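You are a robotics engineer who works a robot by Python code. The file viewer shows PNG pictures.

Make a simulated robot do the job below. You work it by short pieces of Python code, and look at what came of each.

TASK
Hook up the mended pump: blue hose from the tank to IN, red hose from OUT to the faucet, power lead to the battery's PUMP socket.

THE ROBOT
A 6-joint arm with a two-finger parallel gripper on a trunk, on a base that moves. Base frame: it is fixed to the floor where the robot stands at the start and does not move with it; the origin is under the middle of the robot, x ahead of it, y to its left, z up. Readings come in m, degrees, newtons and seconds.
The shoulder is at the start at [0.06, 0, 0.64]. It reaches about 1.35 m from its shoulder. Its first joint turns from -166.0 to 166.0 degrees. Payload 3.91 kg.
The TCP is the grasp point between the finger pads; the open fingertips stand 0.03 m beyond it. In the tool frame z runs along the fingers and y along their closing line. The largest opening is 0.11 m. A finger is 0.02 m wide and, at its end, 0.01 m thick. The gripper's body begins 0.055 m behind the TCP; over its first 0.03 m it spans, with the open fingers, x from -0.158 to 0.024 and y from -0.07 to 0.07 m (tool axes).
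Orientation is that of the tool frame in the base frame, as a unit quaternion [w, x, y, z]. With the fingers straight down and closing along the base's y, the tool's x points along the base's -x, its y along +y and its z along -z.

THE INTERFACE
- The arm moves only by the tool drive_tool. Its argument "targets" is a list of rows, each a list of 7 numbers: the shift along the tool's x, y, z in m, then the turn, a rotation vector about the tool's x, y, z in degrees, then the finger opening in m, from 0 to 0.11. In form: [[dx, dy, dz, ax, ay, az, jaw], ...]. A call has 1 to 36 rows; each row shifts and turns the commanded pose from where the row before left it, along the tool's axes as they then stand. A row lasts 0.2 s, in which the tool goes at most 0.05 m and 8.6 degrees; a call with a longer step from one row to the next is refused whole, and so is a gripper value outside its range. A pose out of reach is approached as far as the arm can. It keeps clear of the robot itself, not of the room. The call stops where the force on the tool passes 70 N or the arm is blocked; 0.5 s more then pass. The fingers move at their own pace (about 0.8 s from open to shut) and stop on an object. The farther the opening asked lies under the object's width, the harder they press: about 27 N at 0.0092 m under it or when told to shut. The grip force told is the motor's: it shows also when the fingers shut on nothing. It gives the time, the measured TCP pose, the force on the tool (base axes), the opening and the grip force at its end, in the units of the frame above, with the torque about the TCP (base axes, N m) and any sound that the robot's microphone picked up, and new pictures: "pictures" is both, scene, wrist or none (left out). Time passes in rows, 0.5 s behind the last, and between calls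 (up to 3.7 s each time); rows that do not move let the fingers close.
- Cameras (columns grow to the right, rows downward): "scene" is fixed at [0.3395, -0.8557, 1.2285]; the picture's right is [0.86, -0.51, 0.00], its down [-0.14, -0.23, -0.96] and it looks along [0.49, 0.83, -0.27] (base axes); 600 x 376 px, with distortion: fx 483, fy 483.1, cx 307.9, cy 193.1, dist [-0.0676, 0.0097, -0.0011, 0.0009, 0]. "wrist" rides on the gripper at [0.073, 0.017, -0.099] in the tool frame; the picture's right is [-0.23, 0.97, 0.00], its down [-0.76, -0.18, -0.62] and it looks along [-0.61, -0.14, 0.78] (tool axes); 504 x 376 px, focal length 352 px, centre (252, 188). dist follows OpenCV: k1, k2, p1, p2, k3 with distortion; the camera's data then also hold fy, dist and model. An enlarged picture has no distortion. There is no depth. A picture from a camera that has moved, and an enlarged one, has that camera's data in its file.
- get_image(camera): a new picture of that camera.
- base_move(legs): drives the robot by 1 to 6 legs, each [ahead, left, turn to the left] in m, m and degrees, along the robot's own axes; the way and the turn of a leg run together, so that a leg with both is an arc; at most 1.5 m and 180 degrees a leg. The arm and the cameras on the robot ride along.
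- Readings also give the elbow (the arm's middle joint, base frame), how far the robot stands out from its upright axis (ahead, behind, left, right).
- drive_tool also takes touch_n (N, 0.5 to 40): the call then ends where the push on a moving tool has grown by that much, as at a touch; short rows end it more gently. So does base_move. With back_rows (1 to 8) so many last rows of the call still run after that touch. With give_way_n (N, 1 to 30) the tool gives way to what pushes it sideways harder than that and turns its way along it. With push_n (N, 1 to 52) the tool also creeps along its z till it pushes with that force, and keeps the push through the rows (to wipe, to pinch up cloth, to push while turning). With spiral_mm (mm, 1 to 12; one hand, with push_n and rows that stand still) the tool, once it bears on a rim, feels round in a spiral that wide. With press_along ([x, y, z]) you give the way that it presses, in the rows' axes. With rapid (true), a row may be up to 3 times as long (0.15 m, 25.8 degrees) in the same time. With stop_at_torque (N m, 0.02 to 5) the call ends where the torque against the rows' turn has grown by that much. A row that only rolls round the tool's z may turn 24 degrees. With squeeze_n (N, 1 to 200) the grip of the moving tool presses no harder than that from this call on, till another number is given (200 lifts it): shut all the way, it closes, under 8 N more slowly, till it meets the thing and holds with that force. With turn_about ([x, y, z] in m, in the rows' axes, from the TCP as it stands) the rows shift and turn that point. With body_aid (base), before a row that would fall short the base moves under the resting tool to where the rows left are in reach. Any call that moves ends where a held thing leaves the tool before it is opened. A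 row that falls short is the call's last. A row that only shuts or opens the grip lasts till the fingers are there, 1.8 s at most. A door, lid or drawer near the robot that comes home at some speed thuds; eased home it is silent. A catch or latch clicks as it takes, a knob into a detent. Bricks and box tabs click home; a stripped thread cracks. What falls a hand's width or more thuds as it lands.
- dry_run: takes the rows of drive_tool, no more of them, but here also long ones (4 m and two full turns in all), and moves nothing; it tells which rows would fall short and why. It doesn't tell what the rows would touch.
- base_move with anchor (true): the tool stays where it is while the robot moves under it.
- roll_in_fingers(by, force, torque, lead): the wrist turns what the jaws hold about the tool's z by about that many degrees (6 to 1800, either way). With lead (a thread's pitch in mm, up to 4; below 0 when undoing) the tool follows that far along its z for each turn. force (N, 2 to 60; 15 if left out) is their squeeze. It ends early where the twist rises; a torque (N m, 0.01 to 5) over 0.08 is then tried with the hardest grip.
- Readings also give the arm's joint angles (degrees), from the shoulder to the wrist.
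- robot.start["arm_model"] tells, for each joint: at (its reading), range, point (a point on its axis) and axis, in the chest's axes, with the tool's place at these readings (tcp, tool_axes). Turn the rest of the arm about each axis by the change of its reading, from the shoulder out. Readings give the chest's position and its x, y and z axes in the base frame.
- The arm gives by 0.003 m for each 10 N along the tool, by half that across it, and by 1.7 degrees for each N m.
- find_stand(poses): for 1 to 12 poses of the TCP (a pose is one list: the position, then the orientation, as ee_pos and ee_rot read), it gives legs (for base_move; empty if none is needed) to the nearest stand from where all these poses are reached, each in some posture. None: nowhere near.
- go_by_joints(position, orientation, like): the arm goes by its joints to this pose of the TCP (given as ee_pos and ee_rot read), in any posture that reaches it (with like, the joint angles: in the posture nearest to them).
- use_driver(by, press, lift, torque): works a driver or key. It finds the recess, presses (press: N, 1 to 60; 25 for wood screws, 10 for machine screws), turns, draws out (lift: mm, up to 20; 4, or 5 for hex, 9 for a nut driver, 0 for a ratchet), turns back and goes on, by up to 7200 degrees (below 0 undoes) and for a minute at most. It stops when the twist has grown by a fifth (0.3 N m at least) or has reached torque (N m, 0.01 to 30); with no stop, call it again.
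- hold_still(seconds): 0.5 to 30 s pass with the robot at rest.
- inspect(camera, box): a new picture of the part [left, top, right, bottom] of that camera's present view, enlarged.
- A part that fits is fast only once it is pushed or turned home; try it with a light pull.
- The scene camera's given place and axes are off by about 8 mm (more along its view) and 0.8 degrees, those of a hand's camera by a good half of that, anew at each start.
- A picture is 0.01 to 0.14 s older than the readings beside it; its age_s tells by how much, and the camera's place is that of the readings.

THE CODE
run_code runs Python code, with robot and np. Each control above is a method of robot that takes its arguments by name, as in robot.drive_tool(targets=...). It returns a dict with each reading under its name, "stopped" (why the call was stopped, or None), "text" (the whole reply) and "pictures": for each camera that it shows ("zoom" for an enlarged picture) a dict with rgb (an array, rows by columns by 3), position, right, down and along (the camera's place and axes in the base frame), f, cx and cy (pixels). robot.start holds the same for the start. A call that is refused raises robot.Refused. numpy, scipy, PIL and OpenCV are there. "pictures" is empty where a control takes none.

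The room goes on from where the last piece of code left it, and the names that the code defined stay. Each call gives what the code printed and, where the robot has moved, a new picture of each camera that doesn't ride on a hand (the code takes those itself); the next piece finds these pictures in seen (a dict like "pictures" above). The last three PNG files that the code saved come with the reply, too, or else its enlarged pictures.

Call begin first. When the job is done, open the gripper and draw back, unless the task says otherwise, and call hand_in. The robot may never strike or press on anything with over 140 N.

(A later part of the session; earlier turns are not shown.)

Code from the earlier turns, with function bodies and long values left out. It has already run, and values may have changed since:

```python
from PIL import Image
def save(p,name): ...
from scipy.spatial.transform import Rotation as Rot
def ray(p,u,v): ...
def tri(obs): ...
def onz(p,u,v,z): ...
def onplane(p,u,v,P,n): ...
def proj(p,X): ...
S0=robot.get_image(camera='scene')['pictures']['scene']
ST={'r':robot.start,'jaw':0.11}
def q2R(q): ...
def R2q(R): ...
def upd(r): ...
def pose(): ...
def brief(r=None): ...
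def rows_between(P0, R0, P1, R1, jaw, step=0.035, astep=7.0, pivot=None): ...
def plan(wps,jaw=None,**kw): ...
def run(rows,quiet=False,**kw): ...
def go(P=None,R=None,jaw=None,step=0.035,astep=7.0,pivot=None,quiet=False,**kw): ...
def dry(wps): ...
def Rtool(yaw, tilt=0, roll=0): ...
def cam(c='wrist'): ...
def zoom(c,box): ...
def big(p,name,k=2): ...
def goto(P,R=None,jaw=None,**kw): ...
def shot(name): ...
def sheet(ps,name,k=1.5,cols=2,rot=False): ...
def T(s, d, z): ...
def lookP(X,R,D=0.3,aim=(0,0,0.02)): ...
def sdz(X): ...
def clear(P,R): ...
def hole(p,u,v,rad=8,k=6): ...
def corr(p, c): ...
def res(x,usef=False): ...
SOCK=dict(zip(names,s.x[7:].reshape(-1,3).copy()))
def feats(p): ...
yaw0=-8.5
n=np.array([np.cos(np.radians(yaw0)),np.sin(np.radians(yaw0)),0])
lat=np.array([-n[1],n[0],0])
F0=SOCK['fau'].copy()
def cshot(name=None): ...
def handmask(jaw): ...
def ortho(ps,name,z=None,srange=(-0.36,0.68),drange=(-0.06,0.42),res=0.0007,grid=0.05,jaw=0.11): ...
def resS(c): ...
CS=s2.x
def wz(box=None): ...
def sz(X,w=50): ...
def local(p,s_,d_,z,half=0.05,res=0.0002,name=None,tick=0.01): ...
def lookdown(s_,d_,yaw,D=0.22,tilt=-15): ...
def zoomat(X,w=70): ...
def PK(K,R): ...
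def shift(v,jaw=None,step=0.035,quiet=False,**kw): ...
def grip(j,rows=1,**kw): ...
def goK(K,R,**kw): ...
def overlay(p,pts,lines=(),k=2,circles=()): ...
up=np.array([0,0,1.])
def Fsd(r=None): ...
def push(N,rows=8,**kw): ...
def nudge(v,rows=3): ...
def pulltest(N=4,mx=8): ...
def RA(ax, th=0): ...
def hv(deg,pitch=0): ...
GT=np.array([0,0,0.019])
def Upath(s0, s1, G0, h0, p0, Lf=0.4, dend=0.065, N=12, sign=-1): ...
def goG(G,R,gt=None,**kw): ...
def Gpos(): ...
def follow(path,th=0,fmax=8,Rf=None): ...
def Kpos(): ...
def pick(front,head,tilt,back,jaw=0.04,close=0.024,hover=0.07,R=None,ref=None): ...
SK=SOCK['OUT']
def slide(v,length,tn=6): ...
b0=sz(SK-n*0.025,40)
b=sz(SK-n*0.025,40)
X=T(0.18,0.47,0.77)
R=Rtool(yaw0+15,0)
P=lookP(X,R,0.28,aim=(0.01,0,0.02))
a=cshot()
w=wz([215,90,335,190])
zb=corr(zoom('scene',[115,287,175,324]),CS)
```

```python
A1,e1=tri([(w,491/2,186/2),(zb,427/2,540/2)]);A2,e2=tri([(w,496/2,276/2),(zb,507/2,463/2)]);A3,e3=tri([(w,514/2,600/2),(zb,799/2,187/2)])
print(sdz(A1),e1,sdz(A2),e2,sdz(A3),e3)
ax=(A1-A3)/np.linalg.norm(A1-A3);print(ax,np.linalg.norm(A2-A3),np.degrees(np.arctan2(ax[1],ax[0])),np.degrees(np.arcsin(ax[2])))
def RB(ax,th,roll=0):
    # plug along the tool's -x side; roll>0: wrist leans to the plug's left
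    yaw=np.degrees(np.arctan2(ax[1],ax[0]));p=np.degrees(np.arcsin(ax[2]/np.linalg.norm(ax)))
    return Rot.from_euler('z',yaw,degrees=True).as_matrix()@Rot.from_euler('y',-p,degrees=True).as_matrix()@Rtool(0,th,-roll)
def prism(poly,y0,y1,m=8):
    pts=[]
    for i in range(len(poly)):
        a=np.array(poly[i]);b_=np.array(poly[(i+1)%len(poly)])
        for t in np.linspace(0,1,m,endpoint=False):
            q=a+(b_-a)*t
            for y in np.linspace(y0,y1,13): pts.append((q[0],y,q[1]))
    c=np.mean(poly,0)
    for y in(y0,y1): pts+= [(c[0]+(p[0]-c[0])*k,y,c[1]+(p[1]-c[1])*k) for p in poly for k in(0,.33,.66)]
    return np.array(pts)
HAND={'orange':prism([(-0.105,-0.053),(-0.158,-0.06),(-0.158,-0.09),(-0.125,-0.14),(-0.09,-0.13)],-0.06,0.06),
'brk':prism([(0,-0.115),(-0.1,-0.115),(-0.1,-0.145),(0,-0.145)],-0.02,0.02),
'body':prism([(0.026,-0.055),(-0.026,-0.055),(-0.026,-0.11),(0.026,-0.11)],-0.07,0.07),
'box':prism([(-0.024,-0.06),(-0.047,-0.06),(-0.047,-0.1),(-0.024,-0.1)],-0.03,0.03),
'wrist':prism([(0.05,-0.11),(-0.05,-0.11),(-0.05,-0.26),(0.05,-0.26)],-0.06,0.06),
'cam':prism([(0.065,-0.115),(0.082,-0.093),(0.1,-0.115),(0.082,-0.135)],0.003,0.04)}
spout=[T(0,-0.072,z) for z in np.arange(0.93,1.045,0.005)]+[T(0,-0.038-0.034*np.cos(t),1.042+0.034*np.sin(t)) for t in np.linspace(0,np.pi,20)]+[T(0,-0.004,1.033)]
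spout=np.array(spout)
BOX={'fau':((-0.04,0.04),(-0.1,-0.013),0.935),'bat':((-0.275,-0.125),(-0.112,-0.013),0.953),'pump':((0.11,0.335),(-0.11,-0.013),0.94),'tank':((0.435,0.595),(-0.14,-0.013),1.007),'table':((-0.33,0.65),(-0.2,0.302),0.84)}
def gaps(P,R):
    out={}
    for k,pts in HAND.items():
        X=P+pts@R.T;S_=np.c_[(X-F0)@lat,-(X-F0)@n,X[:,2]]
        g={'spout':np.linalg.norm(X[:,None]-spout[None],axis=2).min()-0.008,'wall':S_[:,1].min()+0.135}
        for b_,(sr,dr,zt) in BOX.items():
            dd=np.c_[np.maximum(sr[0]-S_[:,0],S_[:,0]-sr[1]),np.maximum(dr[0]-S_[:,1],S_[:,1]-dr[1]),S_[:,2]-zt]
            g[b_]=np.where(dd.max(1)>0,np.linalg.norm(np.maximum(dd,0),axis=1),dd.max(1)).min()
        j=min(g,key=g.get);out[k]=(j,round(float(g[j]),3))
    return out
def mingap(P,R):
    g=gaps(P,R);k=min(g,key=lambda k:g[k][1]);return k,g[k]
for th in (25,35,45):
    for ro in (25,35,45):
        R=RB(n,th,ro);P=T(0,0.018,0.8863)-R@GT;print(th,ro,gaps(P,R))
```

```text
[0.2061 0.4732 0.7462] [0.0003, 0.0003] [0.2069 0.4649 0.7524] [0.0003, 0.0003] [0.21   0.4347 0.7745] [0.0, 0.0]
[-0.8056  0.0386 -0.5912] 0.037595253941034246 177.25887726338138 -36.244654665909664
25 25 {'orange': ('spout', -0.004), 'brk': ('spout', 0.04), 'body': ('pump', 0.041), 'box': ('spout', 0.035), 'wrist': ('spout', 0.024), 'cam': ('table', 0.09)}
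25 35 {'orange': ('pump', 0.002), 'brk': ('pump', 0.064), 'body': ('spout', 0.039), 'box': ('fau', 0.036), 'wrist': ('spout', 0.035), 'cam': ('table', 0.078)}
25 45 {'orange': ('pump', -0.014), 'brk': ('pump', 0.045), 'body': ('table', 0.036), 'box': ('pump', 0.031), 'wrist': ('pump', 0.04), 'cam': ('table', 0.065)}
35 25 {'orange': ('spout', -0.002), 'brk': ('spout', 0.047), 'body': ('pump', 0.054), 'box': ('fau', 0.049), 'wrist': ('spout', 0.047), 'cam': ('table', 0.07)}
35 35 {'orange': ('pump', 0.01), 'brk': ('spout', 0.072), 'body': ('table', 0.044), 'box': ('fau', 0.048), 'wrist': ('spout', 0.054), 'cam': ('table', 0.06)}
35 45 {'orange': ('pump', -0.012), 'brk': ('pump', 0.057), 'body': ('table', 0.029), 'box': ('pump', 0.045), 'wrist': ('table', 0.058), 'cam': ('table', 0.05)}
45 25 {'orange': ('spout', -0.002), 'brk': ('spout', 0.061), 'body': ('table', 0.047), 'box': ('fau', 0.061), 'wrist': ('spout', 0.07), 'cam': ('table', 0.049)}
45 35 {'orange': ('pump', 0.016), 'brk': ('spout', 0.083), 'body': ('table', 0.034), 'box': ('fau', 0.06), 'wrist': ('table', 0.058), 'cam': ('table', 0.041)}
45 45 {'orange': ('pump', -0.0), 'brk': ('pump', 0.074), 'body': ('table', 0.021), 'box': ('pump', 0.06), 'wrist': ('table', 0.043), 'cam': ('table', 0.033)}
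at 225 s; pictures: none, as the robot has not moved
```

```python
BOX['pump']=((0.215,0.335),(-0.11,-0.013),0.94);BOX['motor']=((0.11,0.22),(-0.11,-0.013),0.925)
for th in (35,40,45):
    for ro in (33,36,39,42):
        R=RB(n,th,ro);P=T(0,0.018,0.8863)-R@GT;X=P+HAND['orange']@R.T
        print(th,ro,round(np.linalg.norm(X[:,None]-spout[None],axis=2).min()-0.008,3),gaps(P,R))
TH,RO=40,38
Gg=A2-ax*0.0185;Rg=RB(ax,TH,RO);print(gaps(Gg-Rg@GT,Rg))
h0=(np.degrees(np.arctan2(ax[1],ax[0]))-(yaw0+180)+180)%360-180;print('h0',h0,np.linalg.norm(Gg-T(0.25,0.04,0.886)))
UP=Upath(0.2503,0.0,Gg,h0,np.degrees(np.arcsin(ax[2])),Lf=0.425,dend=0.07)
for G,a_ in UP:
    R=RB(a_,TH,RO);print(sdz(G),np.degrees(np.arctan2(a_[1],a_[0])).round(),np.linalg.norm(G-T(0.25,0.04,0.886)).round(3),mingap(G-R@GT,R))
```

```text
35 33 0.016 {'orange': ('spout', 0.016), 'brk': ('spout', 0.067), 'body': ('table', 0.047), 'box': ('fau', 0.048), 'wrist': ('spout', 0.052), 'cam': ('table', 0.062)}
35 36 0.023 {'orange': ('motor', 0.022), 'brk': ('spout', 0.075), 'body': ('table', 0.042), 'box': ('fau', 0.048), 'wrist': ('spout', 0.055), 'cam': ('table', 0.059)}
35 39 0.03 {'orange': ('motor', 0.016), 'brk': ('motor', 0.081), 'body': ('table', 0.038), 'box': ('fau', 0.047), 'wrist': ('spout', 0.059), 'cam': ('table', 0.056)}
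35 42 0.037 {'orange': ('motor', 0.01), 'brk': ('motor', 0.076), 'body': ('table', 0.033), 'box': ('motor', 0.047), 'wrist': ('table', 0.063), 'cam': ('table', 0.053)}
40 33 0.013 {'orange': ('spout', 0.013), 'brk': ('spout', 0.073), 'body': ('table', 0.042), 'box': ('fau', 0.054), 'wrist': ('spout', 0.062), 'cam': ('table', 0.052)}
40 36 0.02 {'orange': ('spout', 0.02), 'brk': ('spout', 0.08), 'body': ('table', 0.037), 'box': ('fau', 0.054), 'wrist': ('spout', 0.065), 'cam': ('table', 0.05)}
40 39 0.028 {'orange': ('motor', 0.019), 'brk': ('spout', 0.087), 'body': ('table', 0.033), 'box': ('fau', 0.054), 'wrist': ('table', 0.06), 'cam': ('table', 0.047)}
40 42 0.034 {'orange': ('motor', 0.012), 'brk': ('motor', 0.083), 'body': ('table', 0.029), 'box': ('fau', 0.054), 'wrist': ('table', 0.056), 'cam': ('table', 0.044)}
45 33 0.012 {'orange': ('spout', 0.012), 'brk': ('spout', 0.079), 'body': ('table', 0.037), 'box': ('fau', 0.06), 'wrist': ('table', 0.06), 'cam': ('table', 0.042)}
45 36 0.019 {'orange': ('spout', 0.019), 'brk': ('spout', 0.085), 'body': ('table', 0.033), 'box': ('fau', 0.06), 'wrist': ('table', 0.056), 'cam': ('table', 0.04)}
45 39 0.026 {'orange': ('motor', 0.022), 'brk': ('spout', 0.092), 'body': ('table', 0.029), 'box': ('fau', 0.06), 'wrist': ('table', 0.052), 'cam': ('table', 0.038)}
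45 42 0.033 {'orange': ('motor', 0.016), 'brk': ('motor', 0.09), 'body': ('table', 0.025), 'box': ('fau', 0.06), 'wrist': ('table', 0.048), 'cam': ('table', 0.035)}
{'orange': ('table', 0.17), 'brk': ('table', 0.115), 'body': ('table', 0.068), 'box': ('table', 0.131), 'wrist': ('table', 0.052), 'cam': ('table', 0.028)}
h0 5.758877263381379 0.43006315802948564
[0.1514 0.4451 0.796 ] -168.0 0.427 ('cam', ('table', 0.023))
[0.0977 0.431  0.8323] -154.0 0.423 ('body', ('table', 0.023))
[0.0491 0.4083 0.8715] -139.0 0.42 ('body', ('table', 0.031))
[0.0073 0.378  0.9123] -125.0 0.417 ('body', ('table', 0.061))
[-0.0264  0.3415  0.9153] -110.0 0.41 ('body', ('table', 0.064))
[-0.0509  0.3007  0.9163] -96.0 0.399 ('body', ('table', 0.065))
[-0.0657  0.2574  0.9153] -81.0 0.384 ('body', ('table', 0.064))
[-0.0704  0.2135  0.9123] -67.0 0.365 ('orange', ('spout', 0.053))
[-0.0654  0.1712  0.9075] -52.0 0.342 ('orange', ('spout', 0.027))
[-0.0513  0.1321  0.9013] -38.0 0.315 ('orange', ('spout', 0.018))
[-0.029   0.0979  0.8941] -23.0 0.285 ('orange', ('spout', 0.015))
[-0.      0.07    0.8863] -8.0 0.252 ('body', ('table', 0.035))
at 225 s; pictures: none, as the robot has not moved
```

```python
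TH,RO=35,37
Gg=A2-ax*0.0175;Rg=RB(ax,TH,RO);print(gaps(Gg-Rg@GT,Rg))
UP=Upath(0.2503,0.0,Gg,h0,np.degrees(np.arcsin(ax[2])),Lf=0.42,dend=0.095)
UP=[(G+lat*0.018*np.sin(np.pi*((i+1)/12)**2)+up*(0.012 if i<3 else 0)+n*(0.006 if i<3 else 0),a_) for i,(G,a_) in enumerate(UP)]
for G,a_ in UP:
    R=RB(a_,TH,RO);print(sdz(G),np.degrees(np.arctan2(a_[1],a_[0])).round(),np.linalg.norm(G-T(0.25,0.04,0.886)).round(3),mingap(G-R@GT,R))
Rf=RB(n,TH,RO)
pre=[(T(0.17,0.46,0.93),Rtool(yaw0-60,0)),(T(0.16,0.46,0.9),Rtool(yaw0-120,0))]
wps=pre+[(Gg-Rg@GT-Rg[:,2]*0.07,Rg),(Gg-Rg@GT,Rg)]+[(G-RB(a_,TH,RO)@GT,RB(a_,TH,RO)) for G,a_ in UP]+[(T(0,0.017,0.8863)-Rf@GT,Rf)]
dry(wps);print(sdz(Gg-Rg@GT-Rg[:,2]*0.07),[mingap(*w_) for w_ in wps[:3]])
```

```text
{'orange': ('table', 0.185), 'brk': ('table', 0.127), 'body': ('table', 0.079), 'box': ('table', 0.143), 'wrist': ('table', 0.063), 'cam': ('table', 0.04)}
[0.1523 0.4401 0.8076] -168.0 0.419 ('cam', ('table', 0.04))
[0.1003 0.4268 0.844 ] -154.0 0.417 ('body', ('table', 0.032))
[0.054  0.4053 0.8833] -139.0 0.415 ('body', ('table', 0.048))
[0.0151 0.3826 0.9123] -125.0 0.416 ('body', ('table', 0.067))
[-0.0152  0.348   0.9153] -110.0 0.408 ('body', ('table', 0.07))
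[-0.0362  0.3094  0.9163] -96.0 0.394 ('body', ('table', 0.071))
[-0.048   0.2684  0.9153] -81.0 0.377 ('body', ('table', 0.07))
[-0.0509  0.2271  0.9123] -67.0 0.355 ('orange', ('spout', 0.061))
[-0.0463  0.1874  0.9075] -52.0 0.332 ('orange', ('spout', 0.036))
[-0.0355  0.1511  0.9013] -38.0 0.307 ('orange', ('spout', 0.029))
[-0.0198  0.1199  0.8941] -23.0 0.281 ('orange', ('spout', 0.023))
[0.     0.095  0.8863] -8.0 0.256 ('orange', ('spout', 0.039))
every row is in reach
[0.1654 0.4398 0.8399] [('orange', ('table', 0.152)), ('body', ('table', 0.143)), ('body', ('table', 0.079))]
at 225 s; pictures: scene
```

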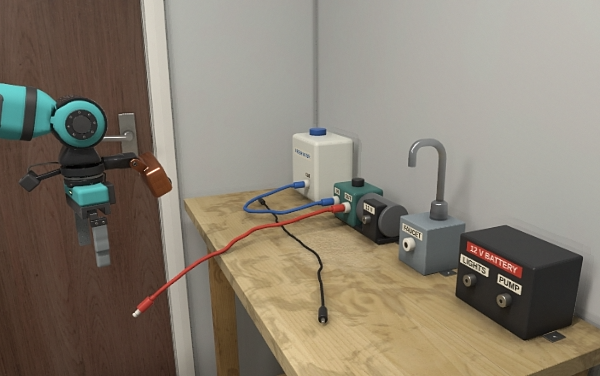

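```python
REF=GT
for P_,R_ in pre: go(P_,R_,jaw=0.05)
goG(Gg-Rg[:,2]*0.07,Rg,step=0.02,astep=5)
a0=cshot()
goG(Gg-Rg[:,2]*0.02,Rg,step=0.01);goG(Gg,Rg,step=0.005);print(sdz(Gpos()),sdz(Gg))
a=cshot();b=sz(Gg,40);sheet([a0,a,b],'a.png',1.3)
```

```text
t 227.8 pos [0.5027, -0.007, 0.9288] F [0.8, 0.5, -0.3] T [0.0, 0.0, -0.01] w 0.0503 g 0.0 J [0.9, -14.1, 0.0, 118.5, -0.1, 75.6, 67.8] stop None
t 230.2 pos [0.4998, -0.018, 0.8987] F [-0.6, 0.3, 0.2] T [0.03, 0.03, -0.02] w 0.0503 g 0.0 J [2.3, -13.9, 0.0, 121.4, -0.1, 72.4, 126.2] stop None
t 232.5 pos [0.5194, -0.0142, 0.8403] F [-0.5, -0.2, 0.7] T [0.0, 0.0, 0.03] w 0.0503 g 0.0 J [14.0, -6.8, 0.0, 124.6, 29.1, 75.1, 135.4] stop None
t 234.2 pos [0.5139, 0.0089, 0.7965] F [-0.4, 0.2, 0.3] T [-0.01, 0.01, 0.02] w 0.0503 g 0.0 J [11.1, -5.7, 0.0, 128.6, 30.3, 69.4, 135.8] stop None
t 235.6 pos [0.5167, 0.0218, 0.7788] F [-0.2, 0.0, 0.4] T [0.02, -0.02, -0.01] w 0.0503 g 0.1 J [9.9, -4.6, 0.0, 129.7, 31.7, 67.4, 135.2] stop None
[0.2104 0.4503 0.7624] [0.2083 0.4509 0.7627]
at 236 s; pictures: scene, a.png
```

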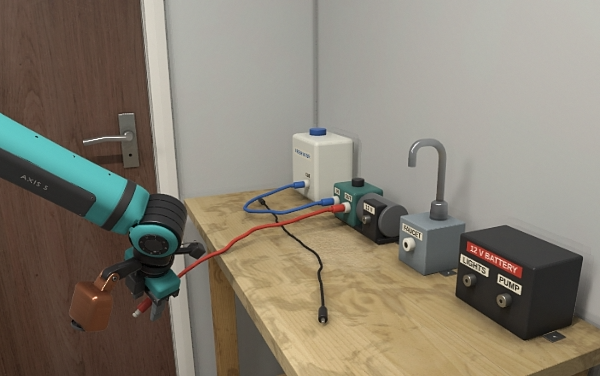

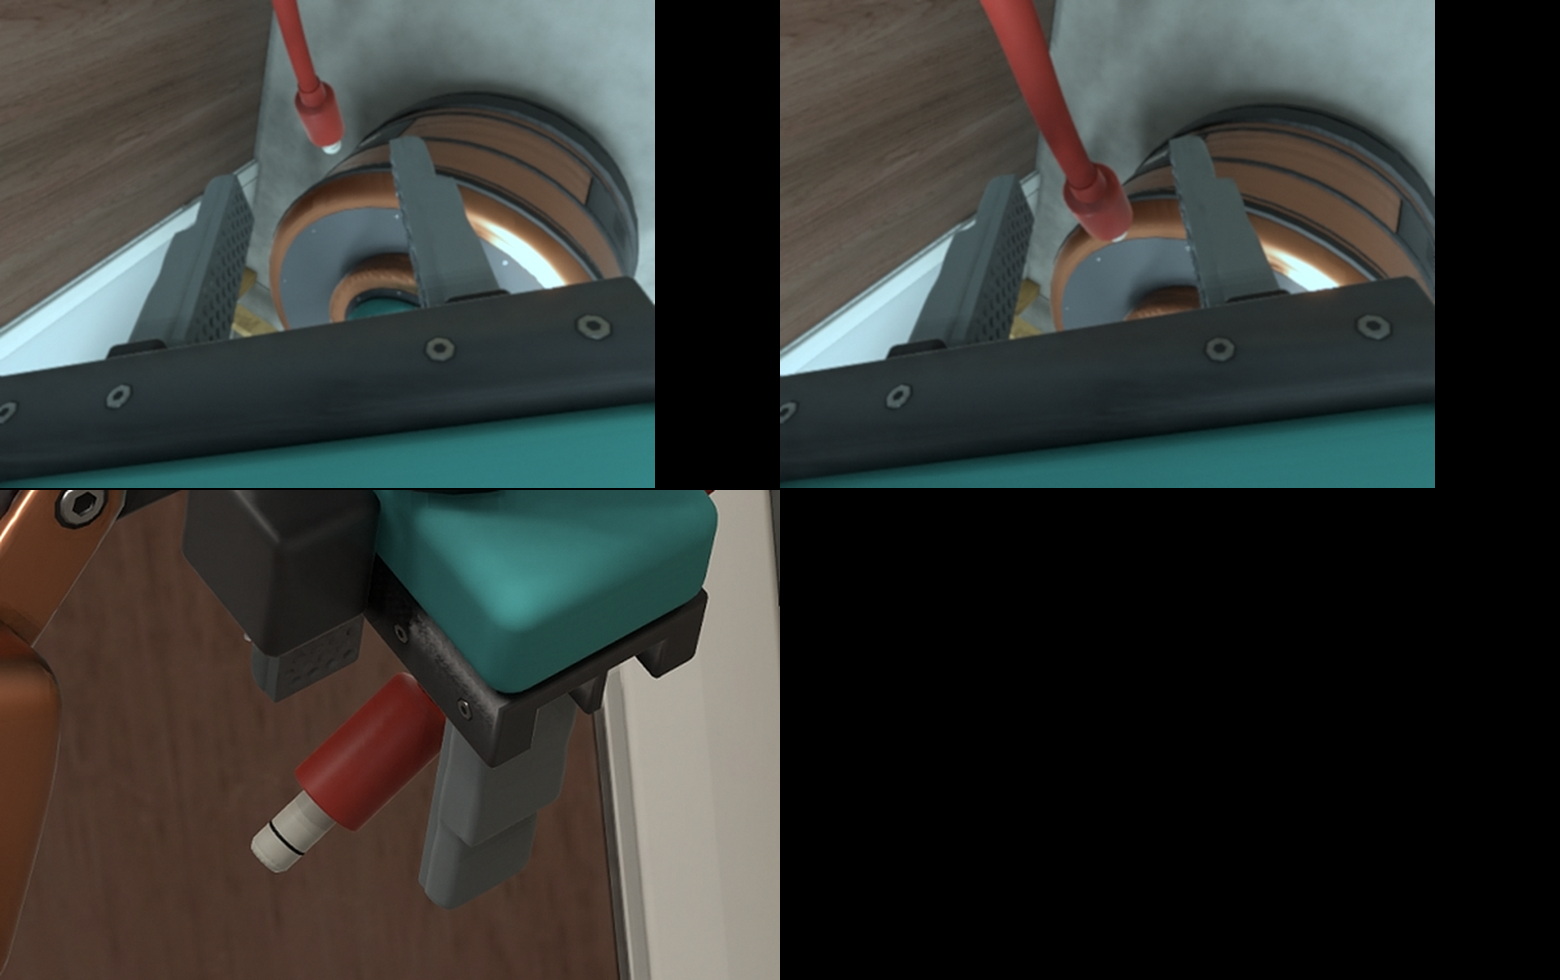

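```python
nudge(-Rg[:,2]*0.0012-ax*0.0005,1)
grip(0.026);grip(0.0,3)
a=cshot();b=sz(Gg,30);sheet([a,b],'a.png',1.4)
```

```text
K [0.2088 0.4496 0.7636] F [-0.0398 -0.4104 -0.1   ] [] None
t 236.7 pos [0.5171, 0.0203, 0.78] F [0.0, 0.4, -0.1] T [0.01, 0.0, 0.0] w 0.0251 g 0.0 J [10.0, -4.6, 0.0, 129.6, 31.6, 67.6, 135.4] stop None
t 237.7 pos [0.5189, 0.0204, 0.781] F [-0.7, 0.4, 0.5] T [0.02, 0.01, -0.02] w 0.0167 g 27.7 J [10.0, -4.5, 0.0, 129.5, 31.6, 67.7, 135.4] stop None
at 238 s; pictures: scene, a.png
```

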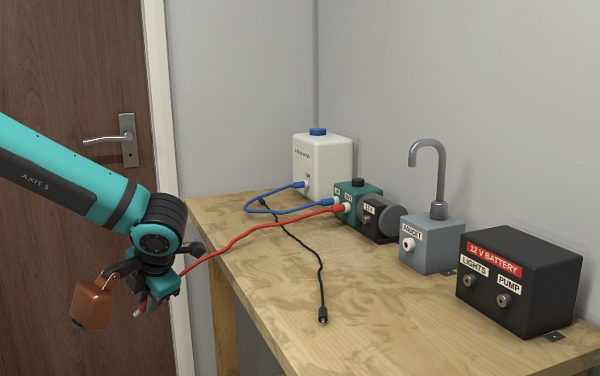

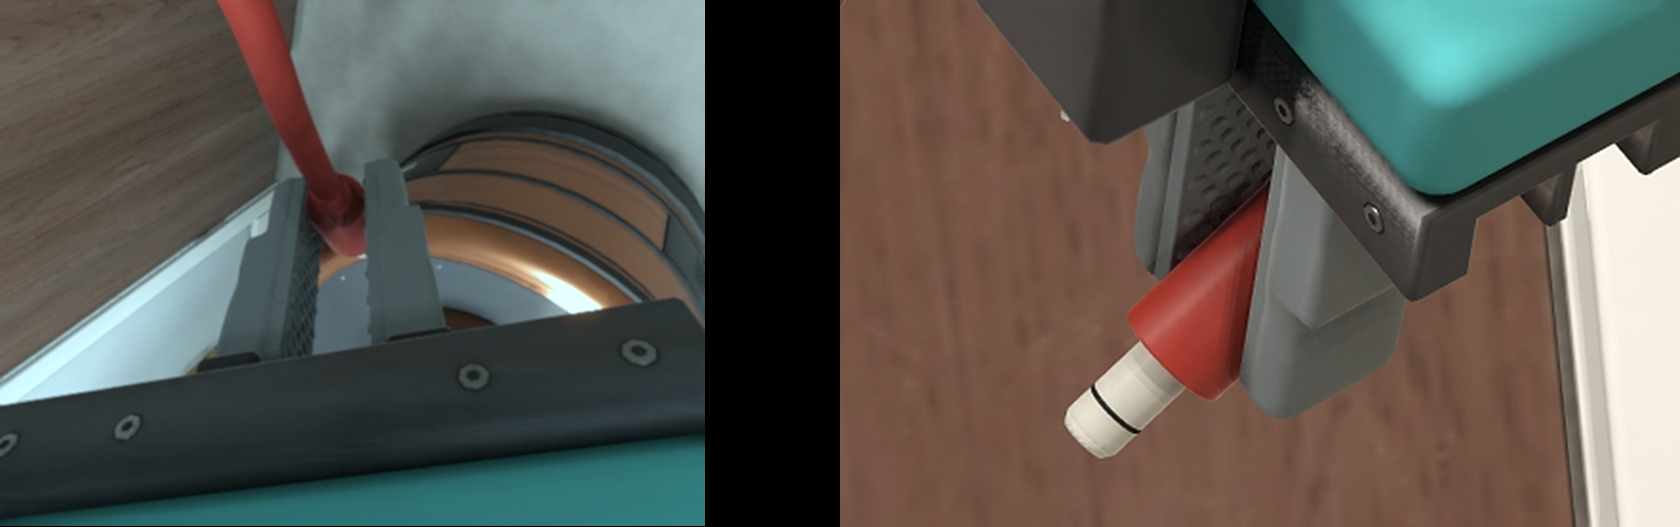

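```python
Rfun=lambda a_:RB(a_,TH,RO)
follow(UP[:8],Rf=Rfun)
s1=cam('scene');big(s1,'a.png',2)
```

```text
[0.15   0.4411 0.8072] F [-0.2911  1.2709  0.2   ] T [0.01, 0.0, 0.06] w 0.0167 J7 128.4
[0.1026 0.4254 0.8436] F [ 0.6877  0.8106 -0.3   ] T [0.0, 0.07, 0.0] w 0.0167 J7 121.1
[0.0537 0.4078 0.8827] F [-0.4741  1.1425 -0.7   ] T [0.01, 0.02, 0.02] w 0.0167 J7 111.8
[0.0148 0.3804 0.9132] F [ 0.3115 -0.0546  0.3   ] T [-0.01, 0.04, -0.01] w 0.0167 J7 101.1
[-0.0167  0.3492  0.9147] F [-0.0841 -0.1137  0.1   ] T [-0.02, 0.04, -0.02] w 0.0167 J7 88.2
[-0.0344  0.3093  0.9151] F [-0.1728  0.4797  0.    ] T [0.01, 0.01, -0.01] w 0.0167 J7 77.6
[-0.0463  0.2678  0.9146] F [ 0.6036  0.6969 -1.2   ] T [0.0, 0.05, -0.01] w 0.0167 J7 67.3
[-0.0525  0.2276  0.9126] F [-0.9049 -0.0341  0.1   ] T [-0.02, 0.04, -0.02] w 0.0167 J7 59.0
at 251 s; pictures: scene, a.png
```

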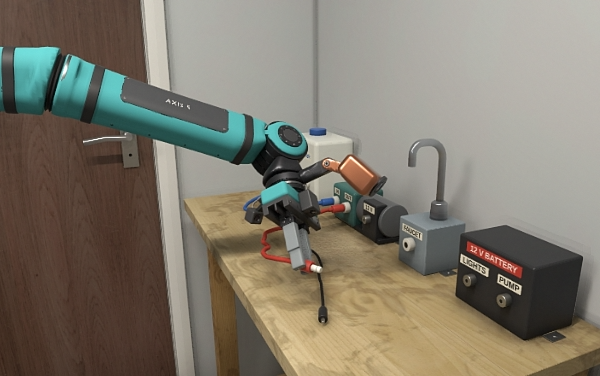

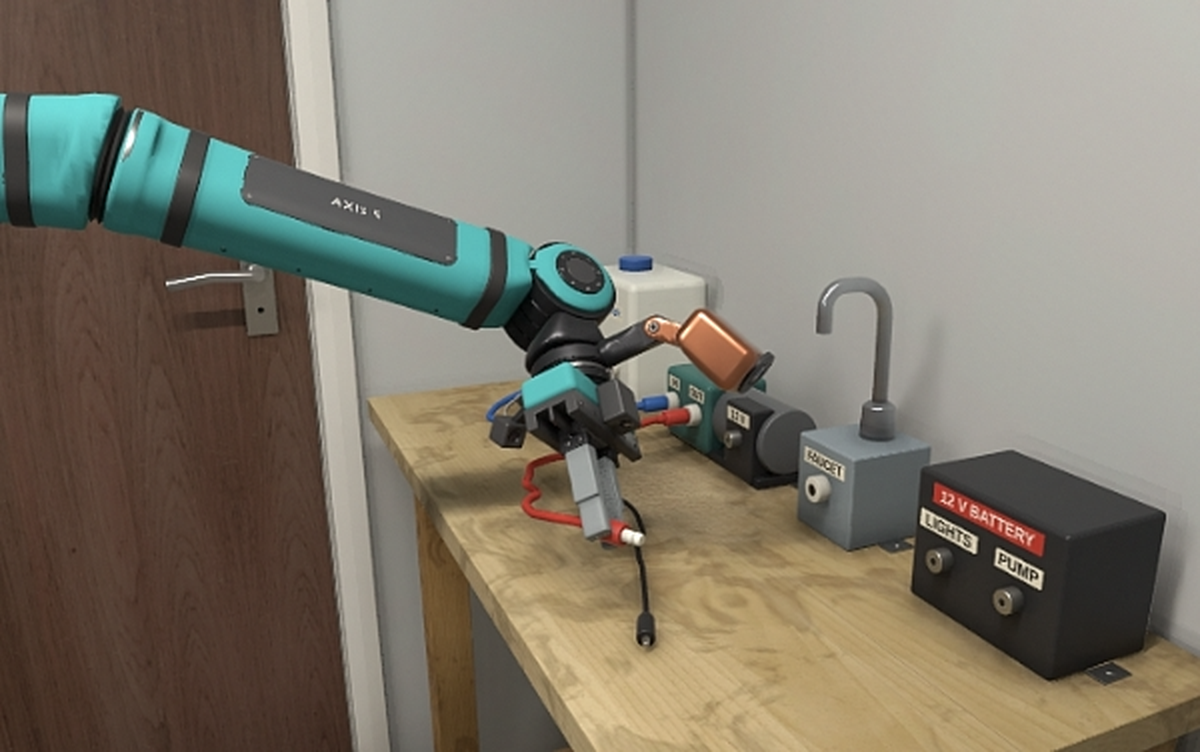

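```python
if follow(UP[8:],Rf=Rfun,fmax=5):
    goG(T(0.0,0.06,0.8863),Rf,step=0.008,touch_n=5);print(sdz(Gpos()))
SK=SOCK['fau']
b=sz(SK-n*0.03,45);w=wz([190,90,330,230])
Image.fromarray(overlay(b,[],[(SK,SK-n*0.1)])).save('a.png');Image.fromarray(overlay(w,[SK],[(SK,SK-n*0.1)])).save('b.png')
big(sz(T(0.03,0.0,1.0),80),'c.png',1.5)
```

```text
[-0.0449  0.1897  0.9093] F [-0.2524 -0.341  -0.8   ] T [-0.04, 0.02, -0.04] w 0.0167 J7 50.8
[-0.0365  0.1494  0.901 ] F [ 0.4649  0.2717 -1.5   ] T [0.01, -0.04, -0.03] w 0.0167 J7 42.6
[-0.0206  0.1219  0.8964] F [-0.3706  0.4502 -0.1   ] T [-0.05, 0.02, -0.05] w 0.0167 J7 34.4
[0.0007 0.0929 0.8847] F [-0.366  -0.2569  0.1   ] T [0.0, -0.01, -0.03] w 0.0167 J7 23.2
t 258.9 pos [0.8615, -0.2239, 0.9003] F [-0.1, 0.0, -0.8] T [0.04, -0.02, -0.03] w 0.0167 g 26.7 J [8.7, 13.3, 0.0, 99.3, -52.1, 38.5, 22.1] stop None
[-0.0003  0.0596  0.8878]
at 261 s; pictures: scene, a.png, b.png, c.png
```

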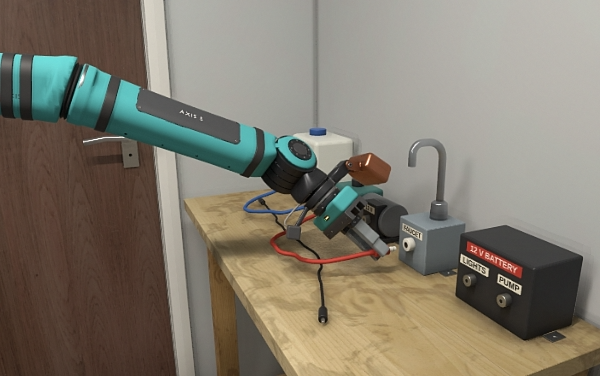

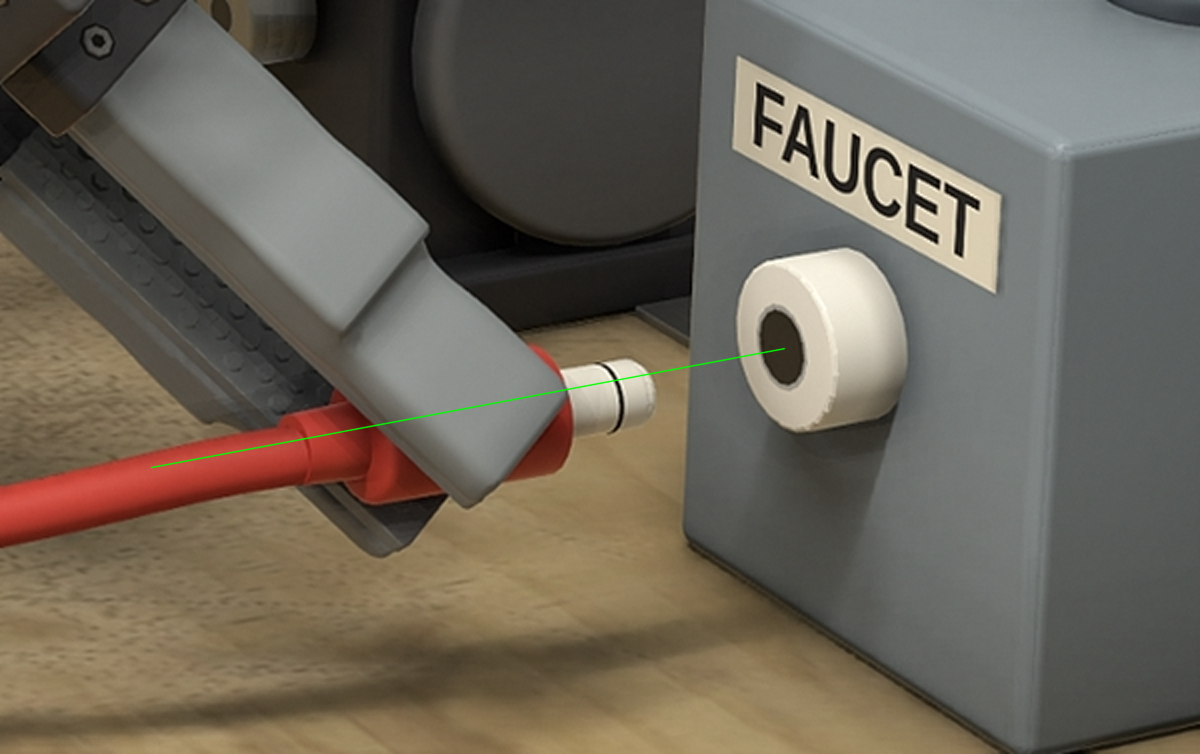

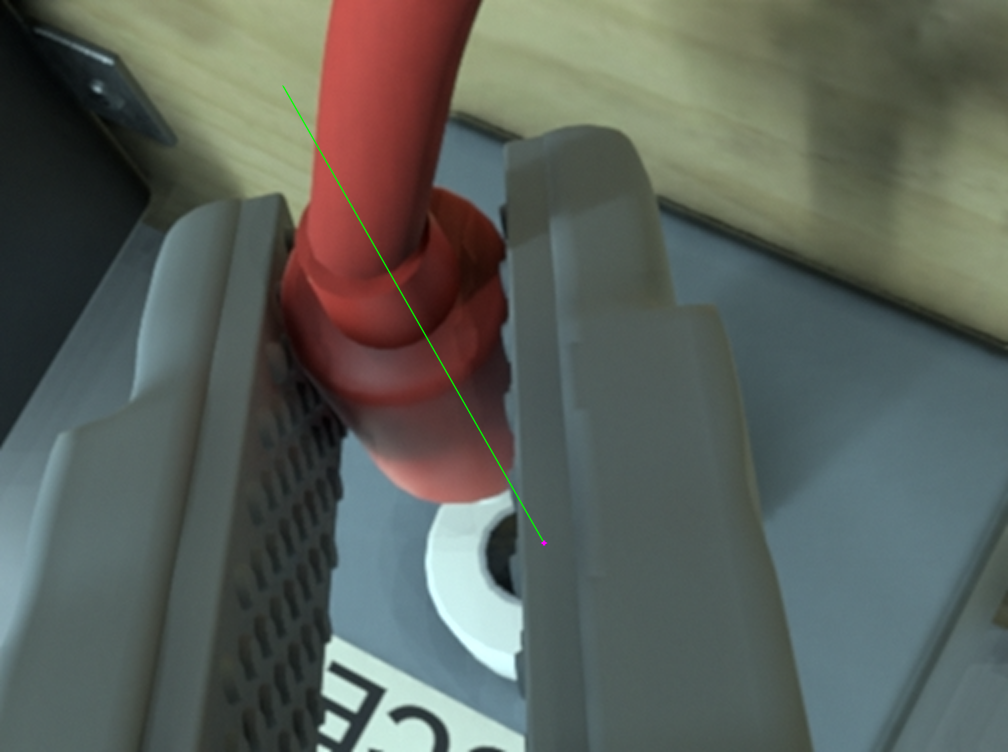

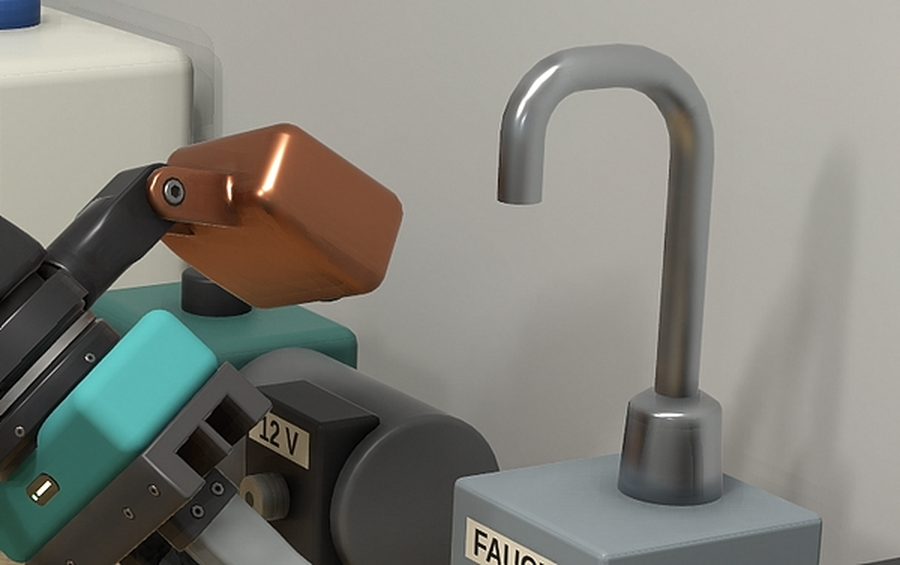

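```python
print(w['f'])
rear,e=tri([(w,395/2,295/2),(b,357/2,446/2)]);h_,e2=tri([(w,537/2,555/2),(b,782/2,347/2)]);print(sdz(rear),e,sdz(h_),e2)
fr,e=tri([(w,457/2,403/2),(b,545/2,410/2)]);print(sdz(fr),e)
print(sdz(onplane(b,610/2,398/2,fr,lat)),sdz(onplane(b,295/2,458/2,rear,lat)))
ax_=(fr-rear)/np.linalg.norm(fr-rear)
cs=[(h_,n,0.012,(255,0,0)),(h_,n,0.005,(255,0,0)),(rear,n,0.009,(255,255,0)),(fr,n,0.009,(255,255,0)),(fr+n*0.0105,n,0.0048,(255,255,0)),(rear-n*0.0095,n,0.0048,(255,255,0))]
sheet([overlay(b,[],circles=cs)[150:650,200:1000],overlay(w,[],circles=cs)[100:720,200:720]],'a.png',1)
```

```text
946.7
[-0.001   0.0688  0.8854] [0.0011, 0.0011] [-0.0001  0.0005  0.8873] [0.0006, 0.0006]
[-0.0024  0.0403  0.8853] [0.0002, 0.0002]
[-0.0024  0.0299  0.885 ] [-0.001   0.0786  0.8843]
at 261 s; pictures: a.png
```

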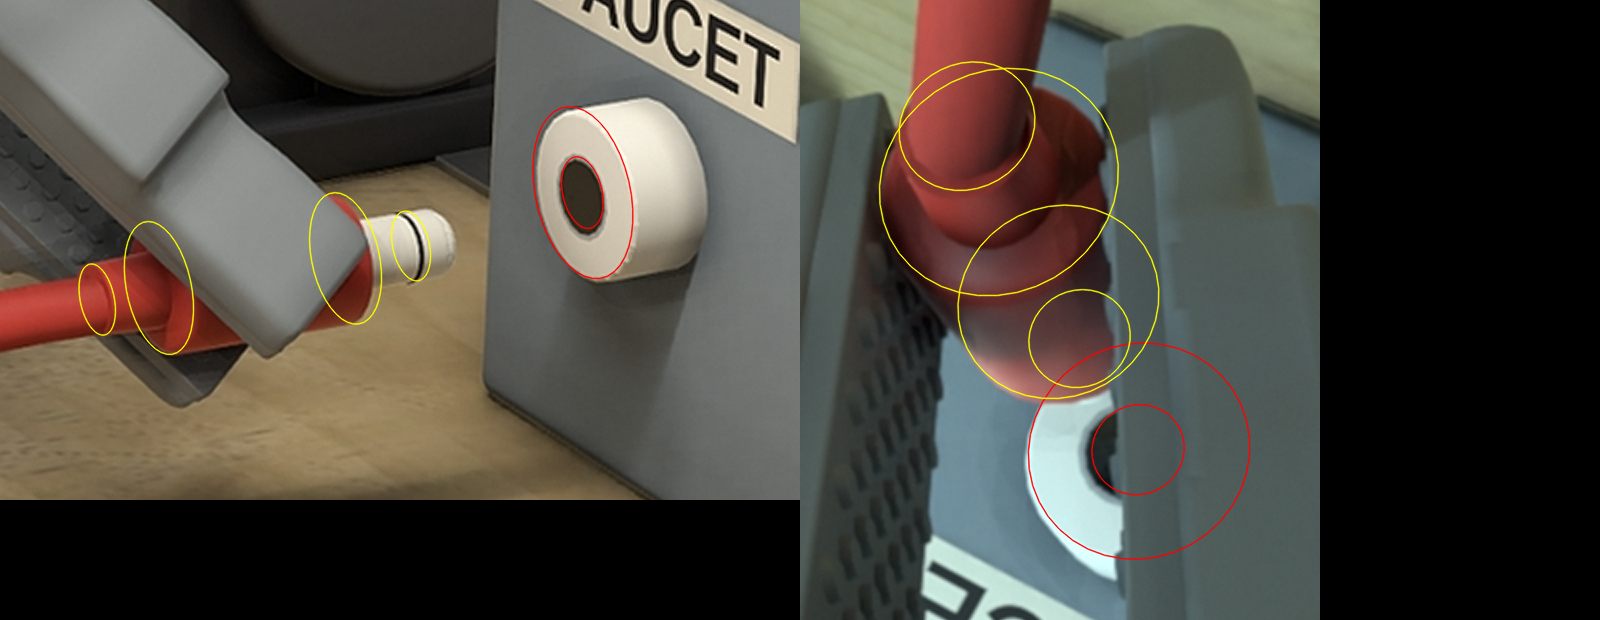

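```python
shift(lat*0.0015+up*0.0017+n*0.019,step=0.004,touch_n=5);print(sdz(Gpos()))
b=sz(SK-n*0.03,45);w=wz([190,90,330,230])
Image.fromarray(overlay(b,[],[(h_,h_-n*0.1)])).save('a.png');Image.fromarray(overlay(w,[SK],[(SK,SK-n*0.1)])).save('b.png')
```

```text
t 266.8 pos [0.8799, -0.2255, 0.9002] F [0.9, -0.9, 0.0] T [-0.04, 0.02, -0.05] w 0.0167 g 27.2 J [8.5, 15.1, 0.0, 96.9, -51.8, 39.4, 21.2] stop None
[0.0007 0.0412 0.8878]
at 268 s; pictures: scene, a.png, b.png
```

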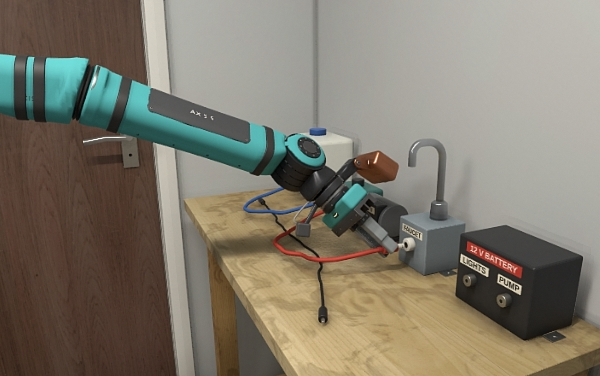

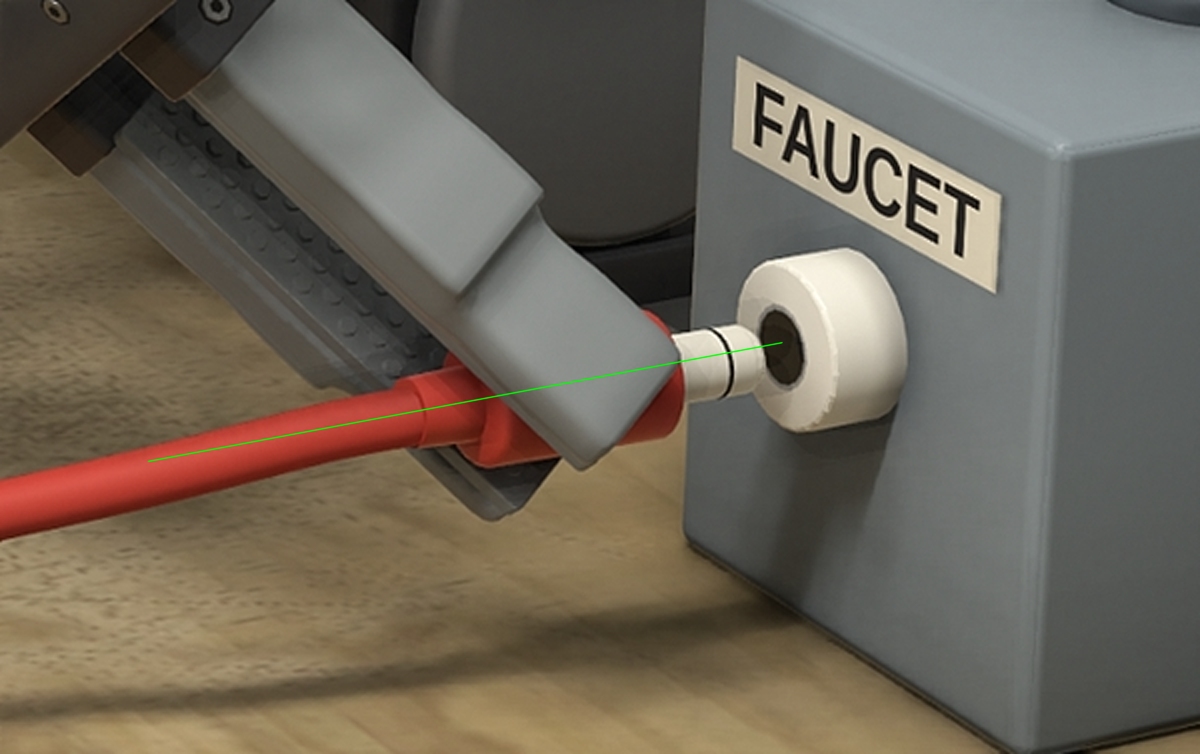

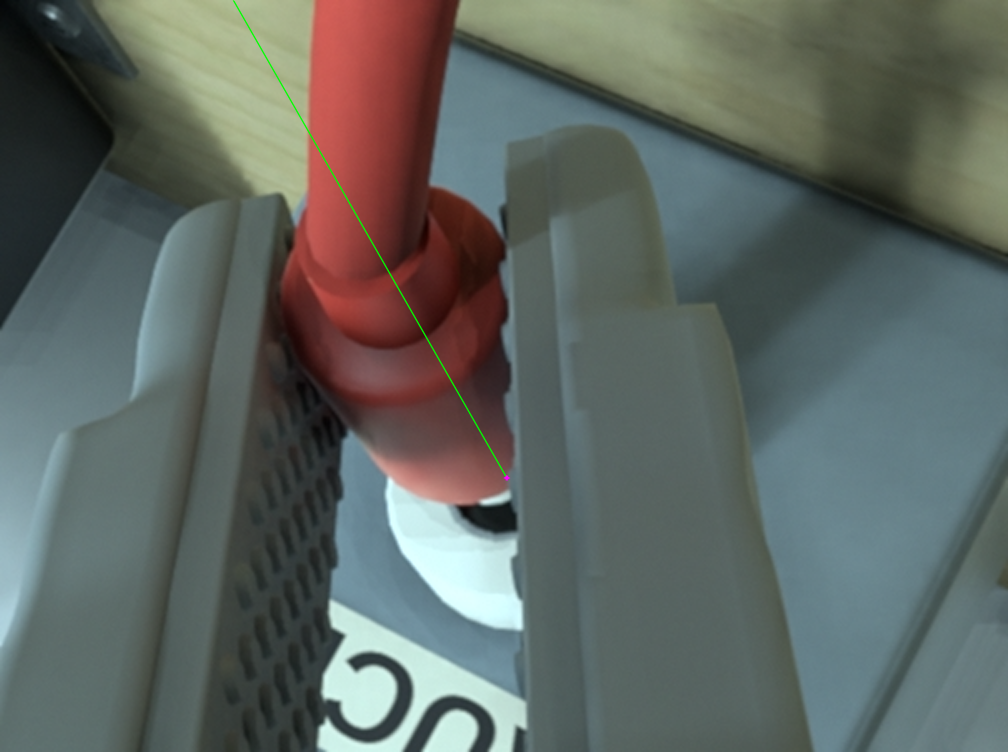

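```python
slide(up*0.0003+lat*0.0003,0.022)
b0=sz(SK-n*0.025,45)
if sdz(Kpos())[1]<0.029:
    r=push(18)
    if 'snap' in r['text']: ok=pulltest(3.5);print(ok)
b=sz(SK-n*0.025,45);sheet([b0,b,sz(T(0.03,0.0,1.0),80)],'a.png',1.3)
```

```text
touch [0.0011 0.0324 0.888 ] [-1.0084  0.6582  1.3   ] []
at 275 s; pictures: scene, a.png
```

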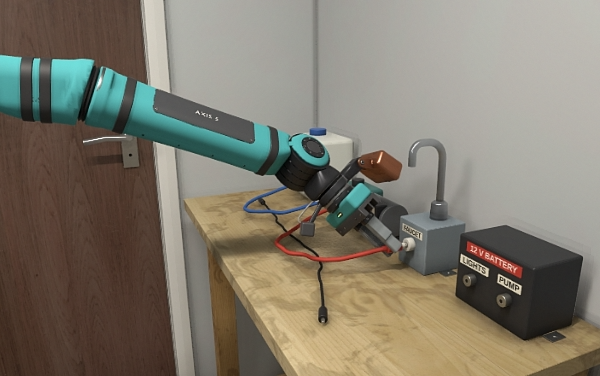

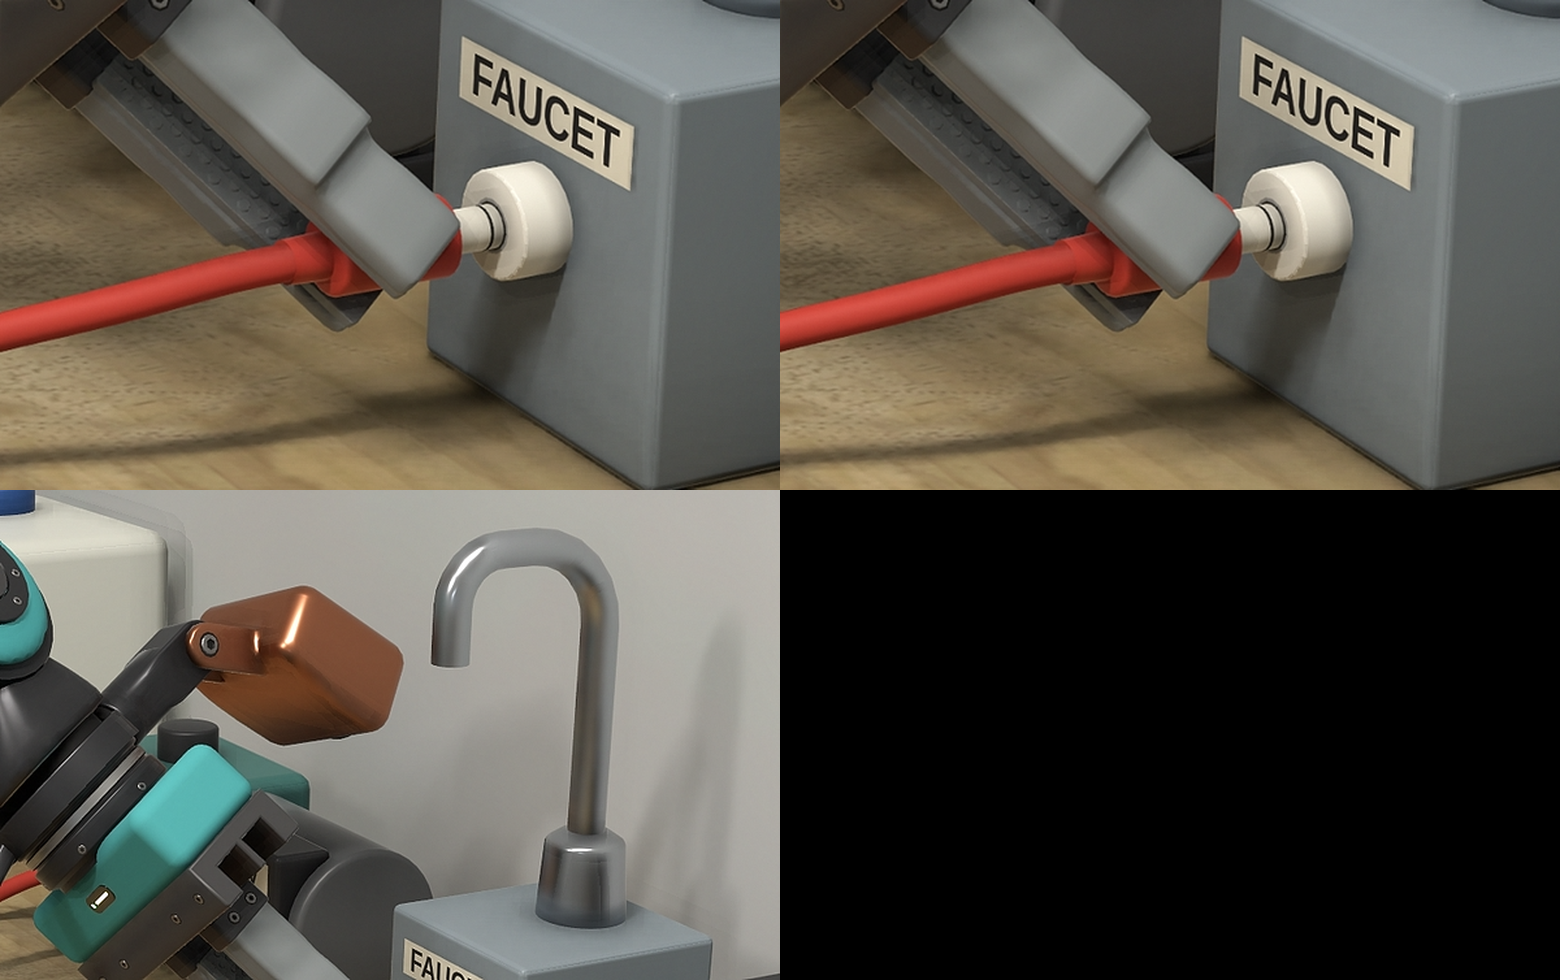

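```python
for i in range(5):
    nudge(n*0.0015);print(ST['r']['wrist_torque'])
    if np.linalg.norm(Fsd())>9: break
b=sz(SK-n*0.025,35);big(b,'a.png',1.5)
```

```text
K [0.0013 0.031  0.8887] F [-1.5783  1.9683  1.59  ] [] None
[-0.07, -0.13, -0.11]
K [0.0011 0.031  0.8892] F [-1.6664  3.5729  2.51  ] [] None
[-0.07, -0.05, -0.1]
K [0.0007 0.029  0.8888] F [-1.4266  3.6593  2.41  ] [] None
[-0.09, -0.05, -0.1]
K [0.001  0.0275 0.8881] F [-1.776   3.0207  2.67  ] [] None
[-0.08, -0.07, -0.13]
K [0.0017 0.0273 0.8883] F [-1.4244  3.1036  2.82  ] [] None
[-0.06, -0.1, -0.15]
at 280 s; pictures: scene, a.png
```

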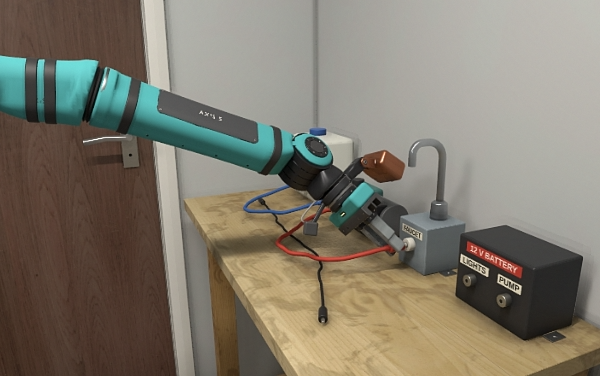

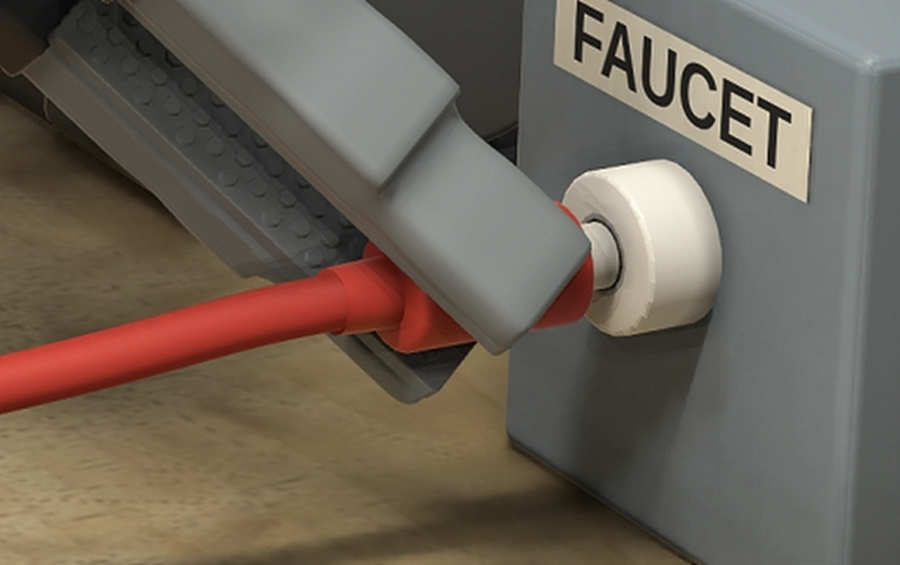

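```python
nudge(up*0.0006-lat*0.0003)
r=push(18)
if 'snap' in r['text']: ok=pulltest(3.5);print(ok)
b=sz(SK-n*0.025,35);sheet([b,sz(T(0.03,0.0,1.0),80)],'a.png',1.3)
```

```text
K [0.0016 0.0269 0.8883] F [0.036  4.4947 2.26  ] [] None
['t: 282.8', 'ft_force: [-9.4, 1.8, 0.8]', 'mean force: [-9.46, 1.79, 2.14]', 'wrist_torque: [0.01, 0.1, -0.11]', 'width: 0.0167', 'gripper_force: 27.4', 'heard: snap']
K [0.0004 0.0203 0.8888] F [0.3721 9.6207 2.14  ]
K [0.0003 0.0203 0.8888] F [0.6202 6.675  1.05  ] [] None
K [0.0003 0.0203 0.8887] F [0.1582 3.5423 0.66  ] [] None
K [0.0003 0.0203 0.8886] F [-0.8029  0.1631  3.17  ] [] None
K [0.0003 0.0203 0.8886] F [-0.8056 -0.2923  3.34  ] [] None
K [0.0003 0.0203 0.8886] F [-2.1448 -3.3741  3.95  ] [] None
K [0.0001 0.0203 0.8886] F [-0.7671 -7.7889  3.04  ] [] None
True
at 288 s; pictures: scene, a.png
```

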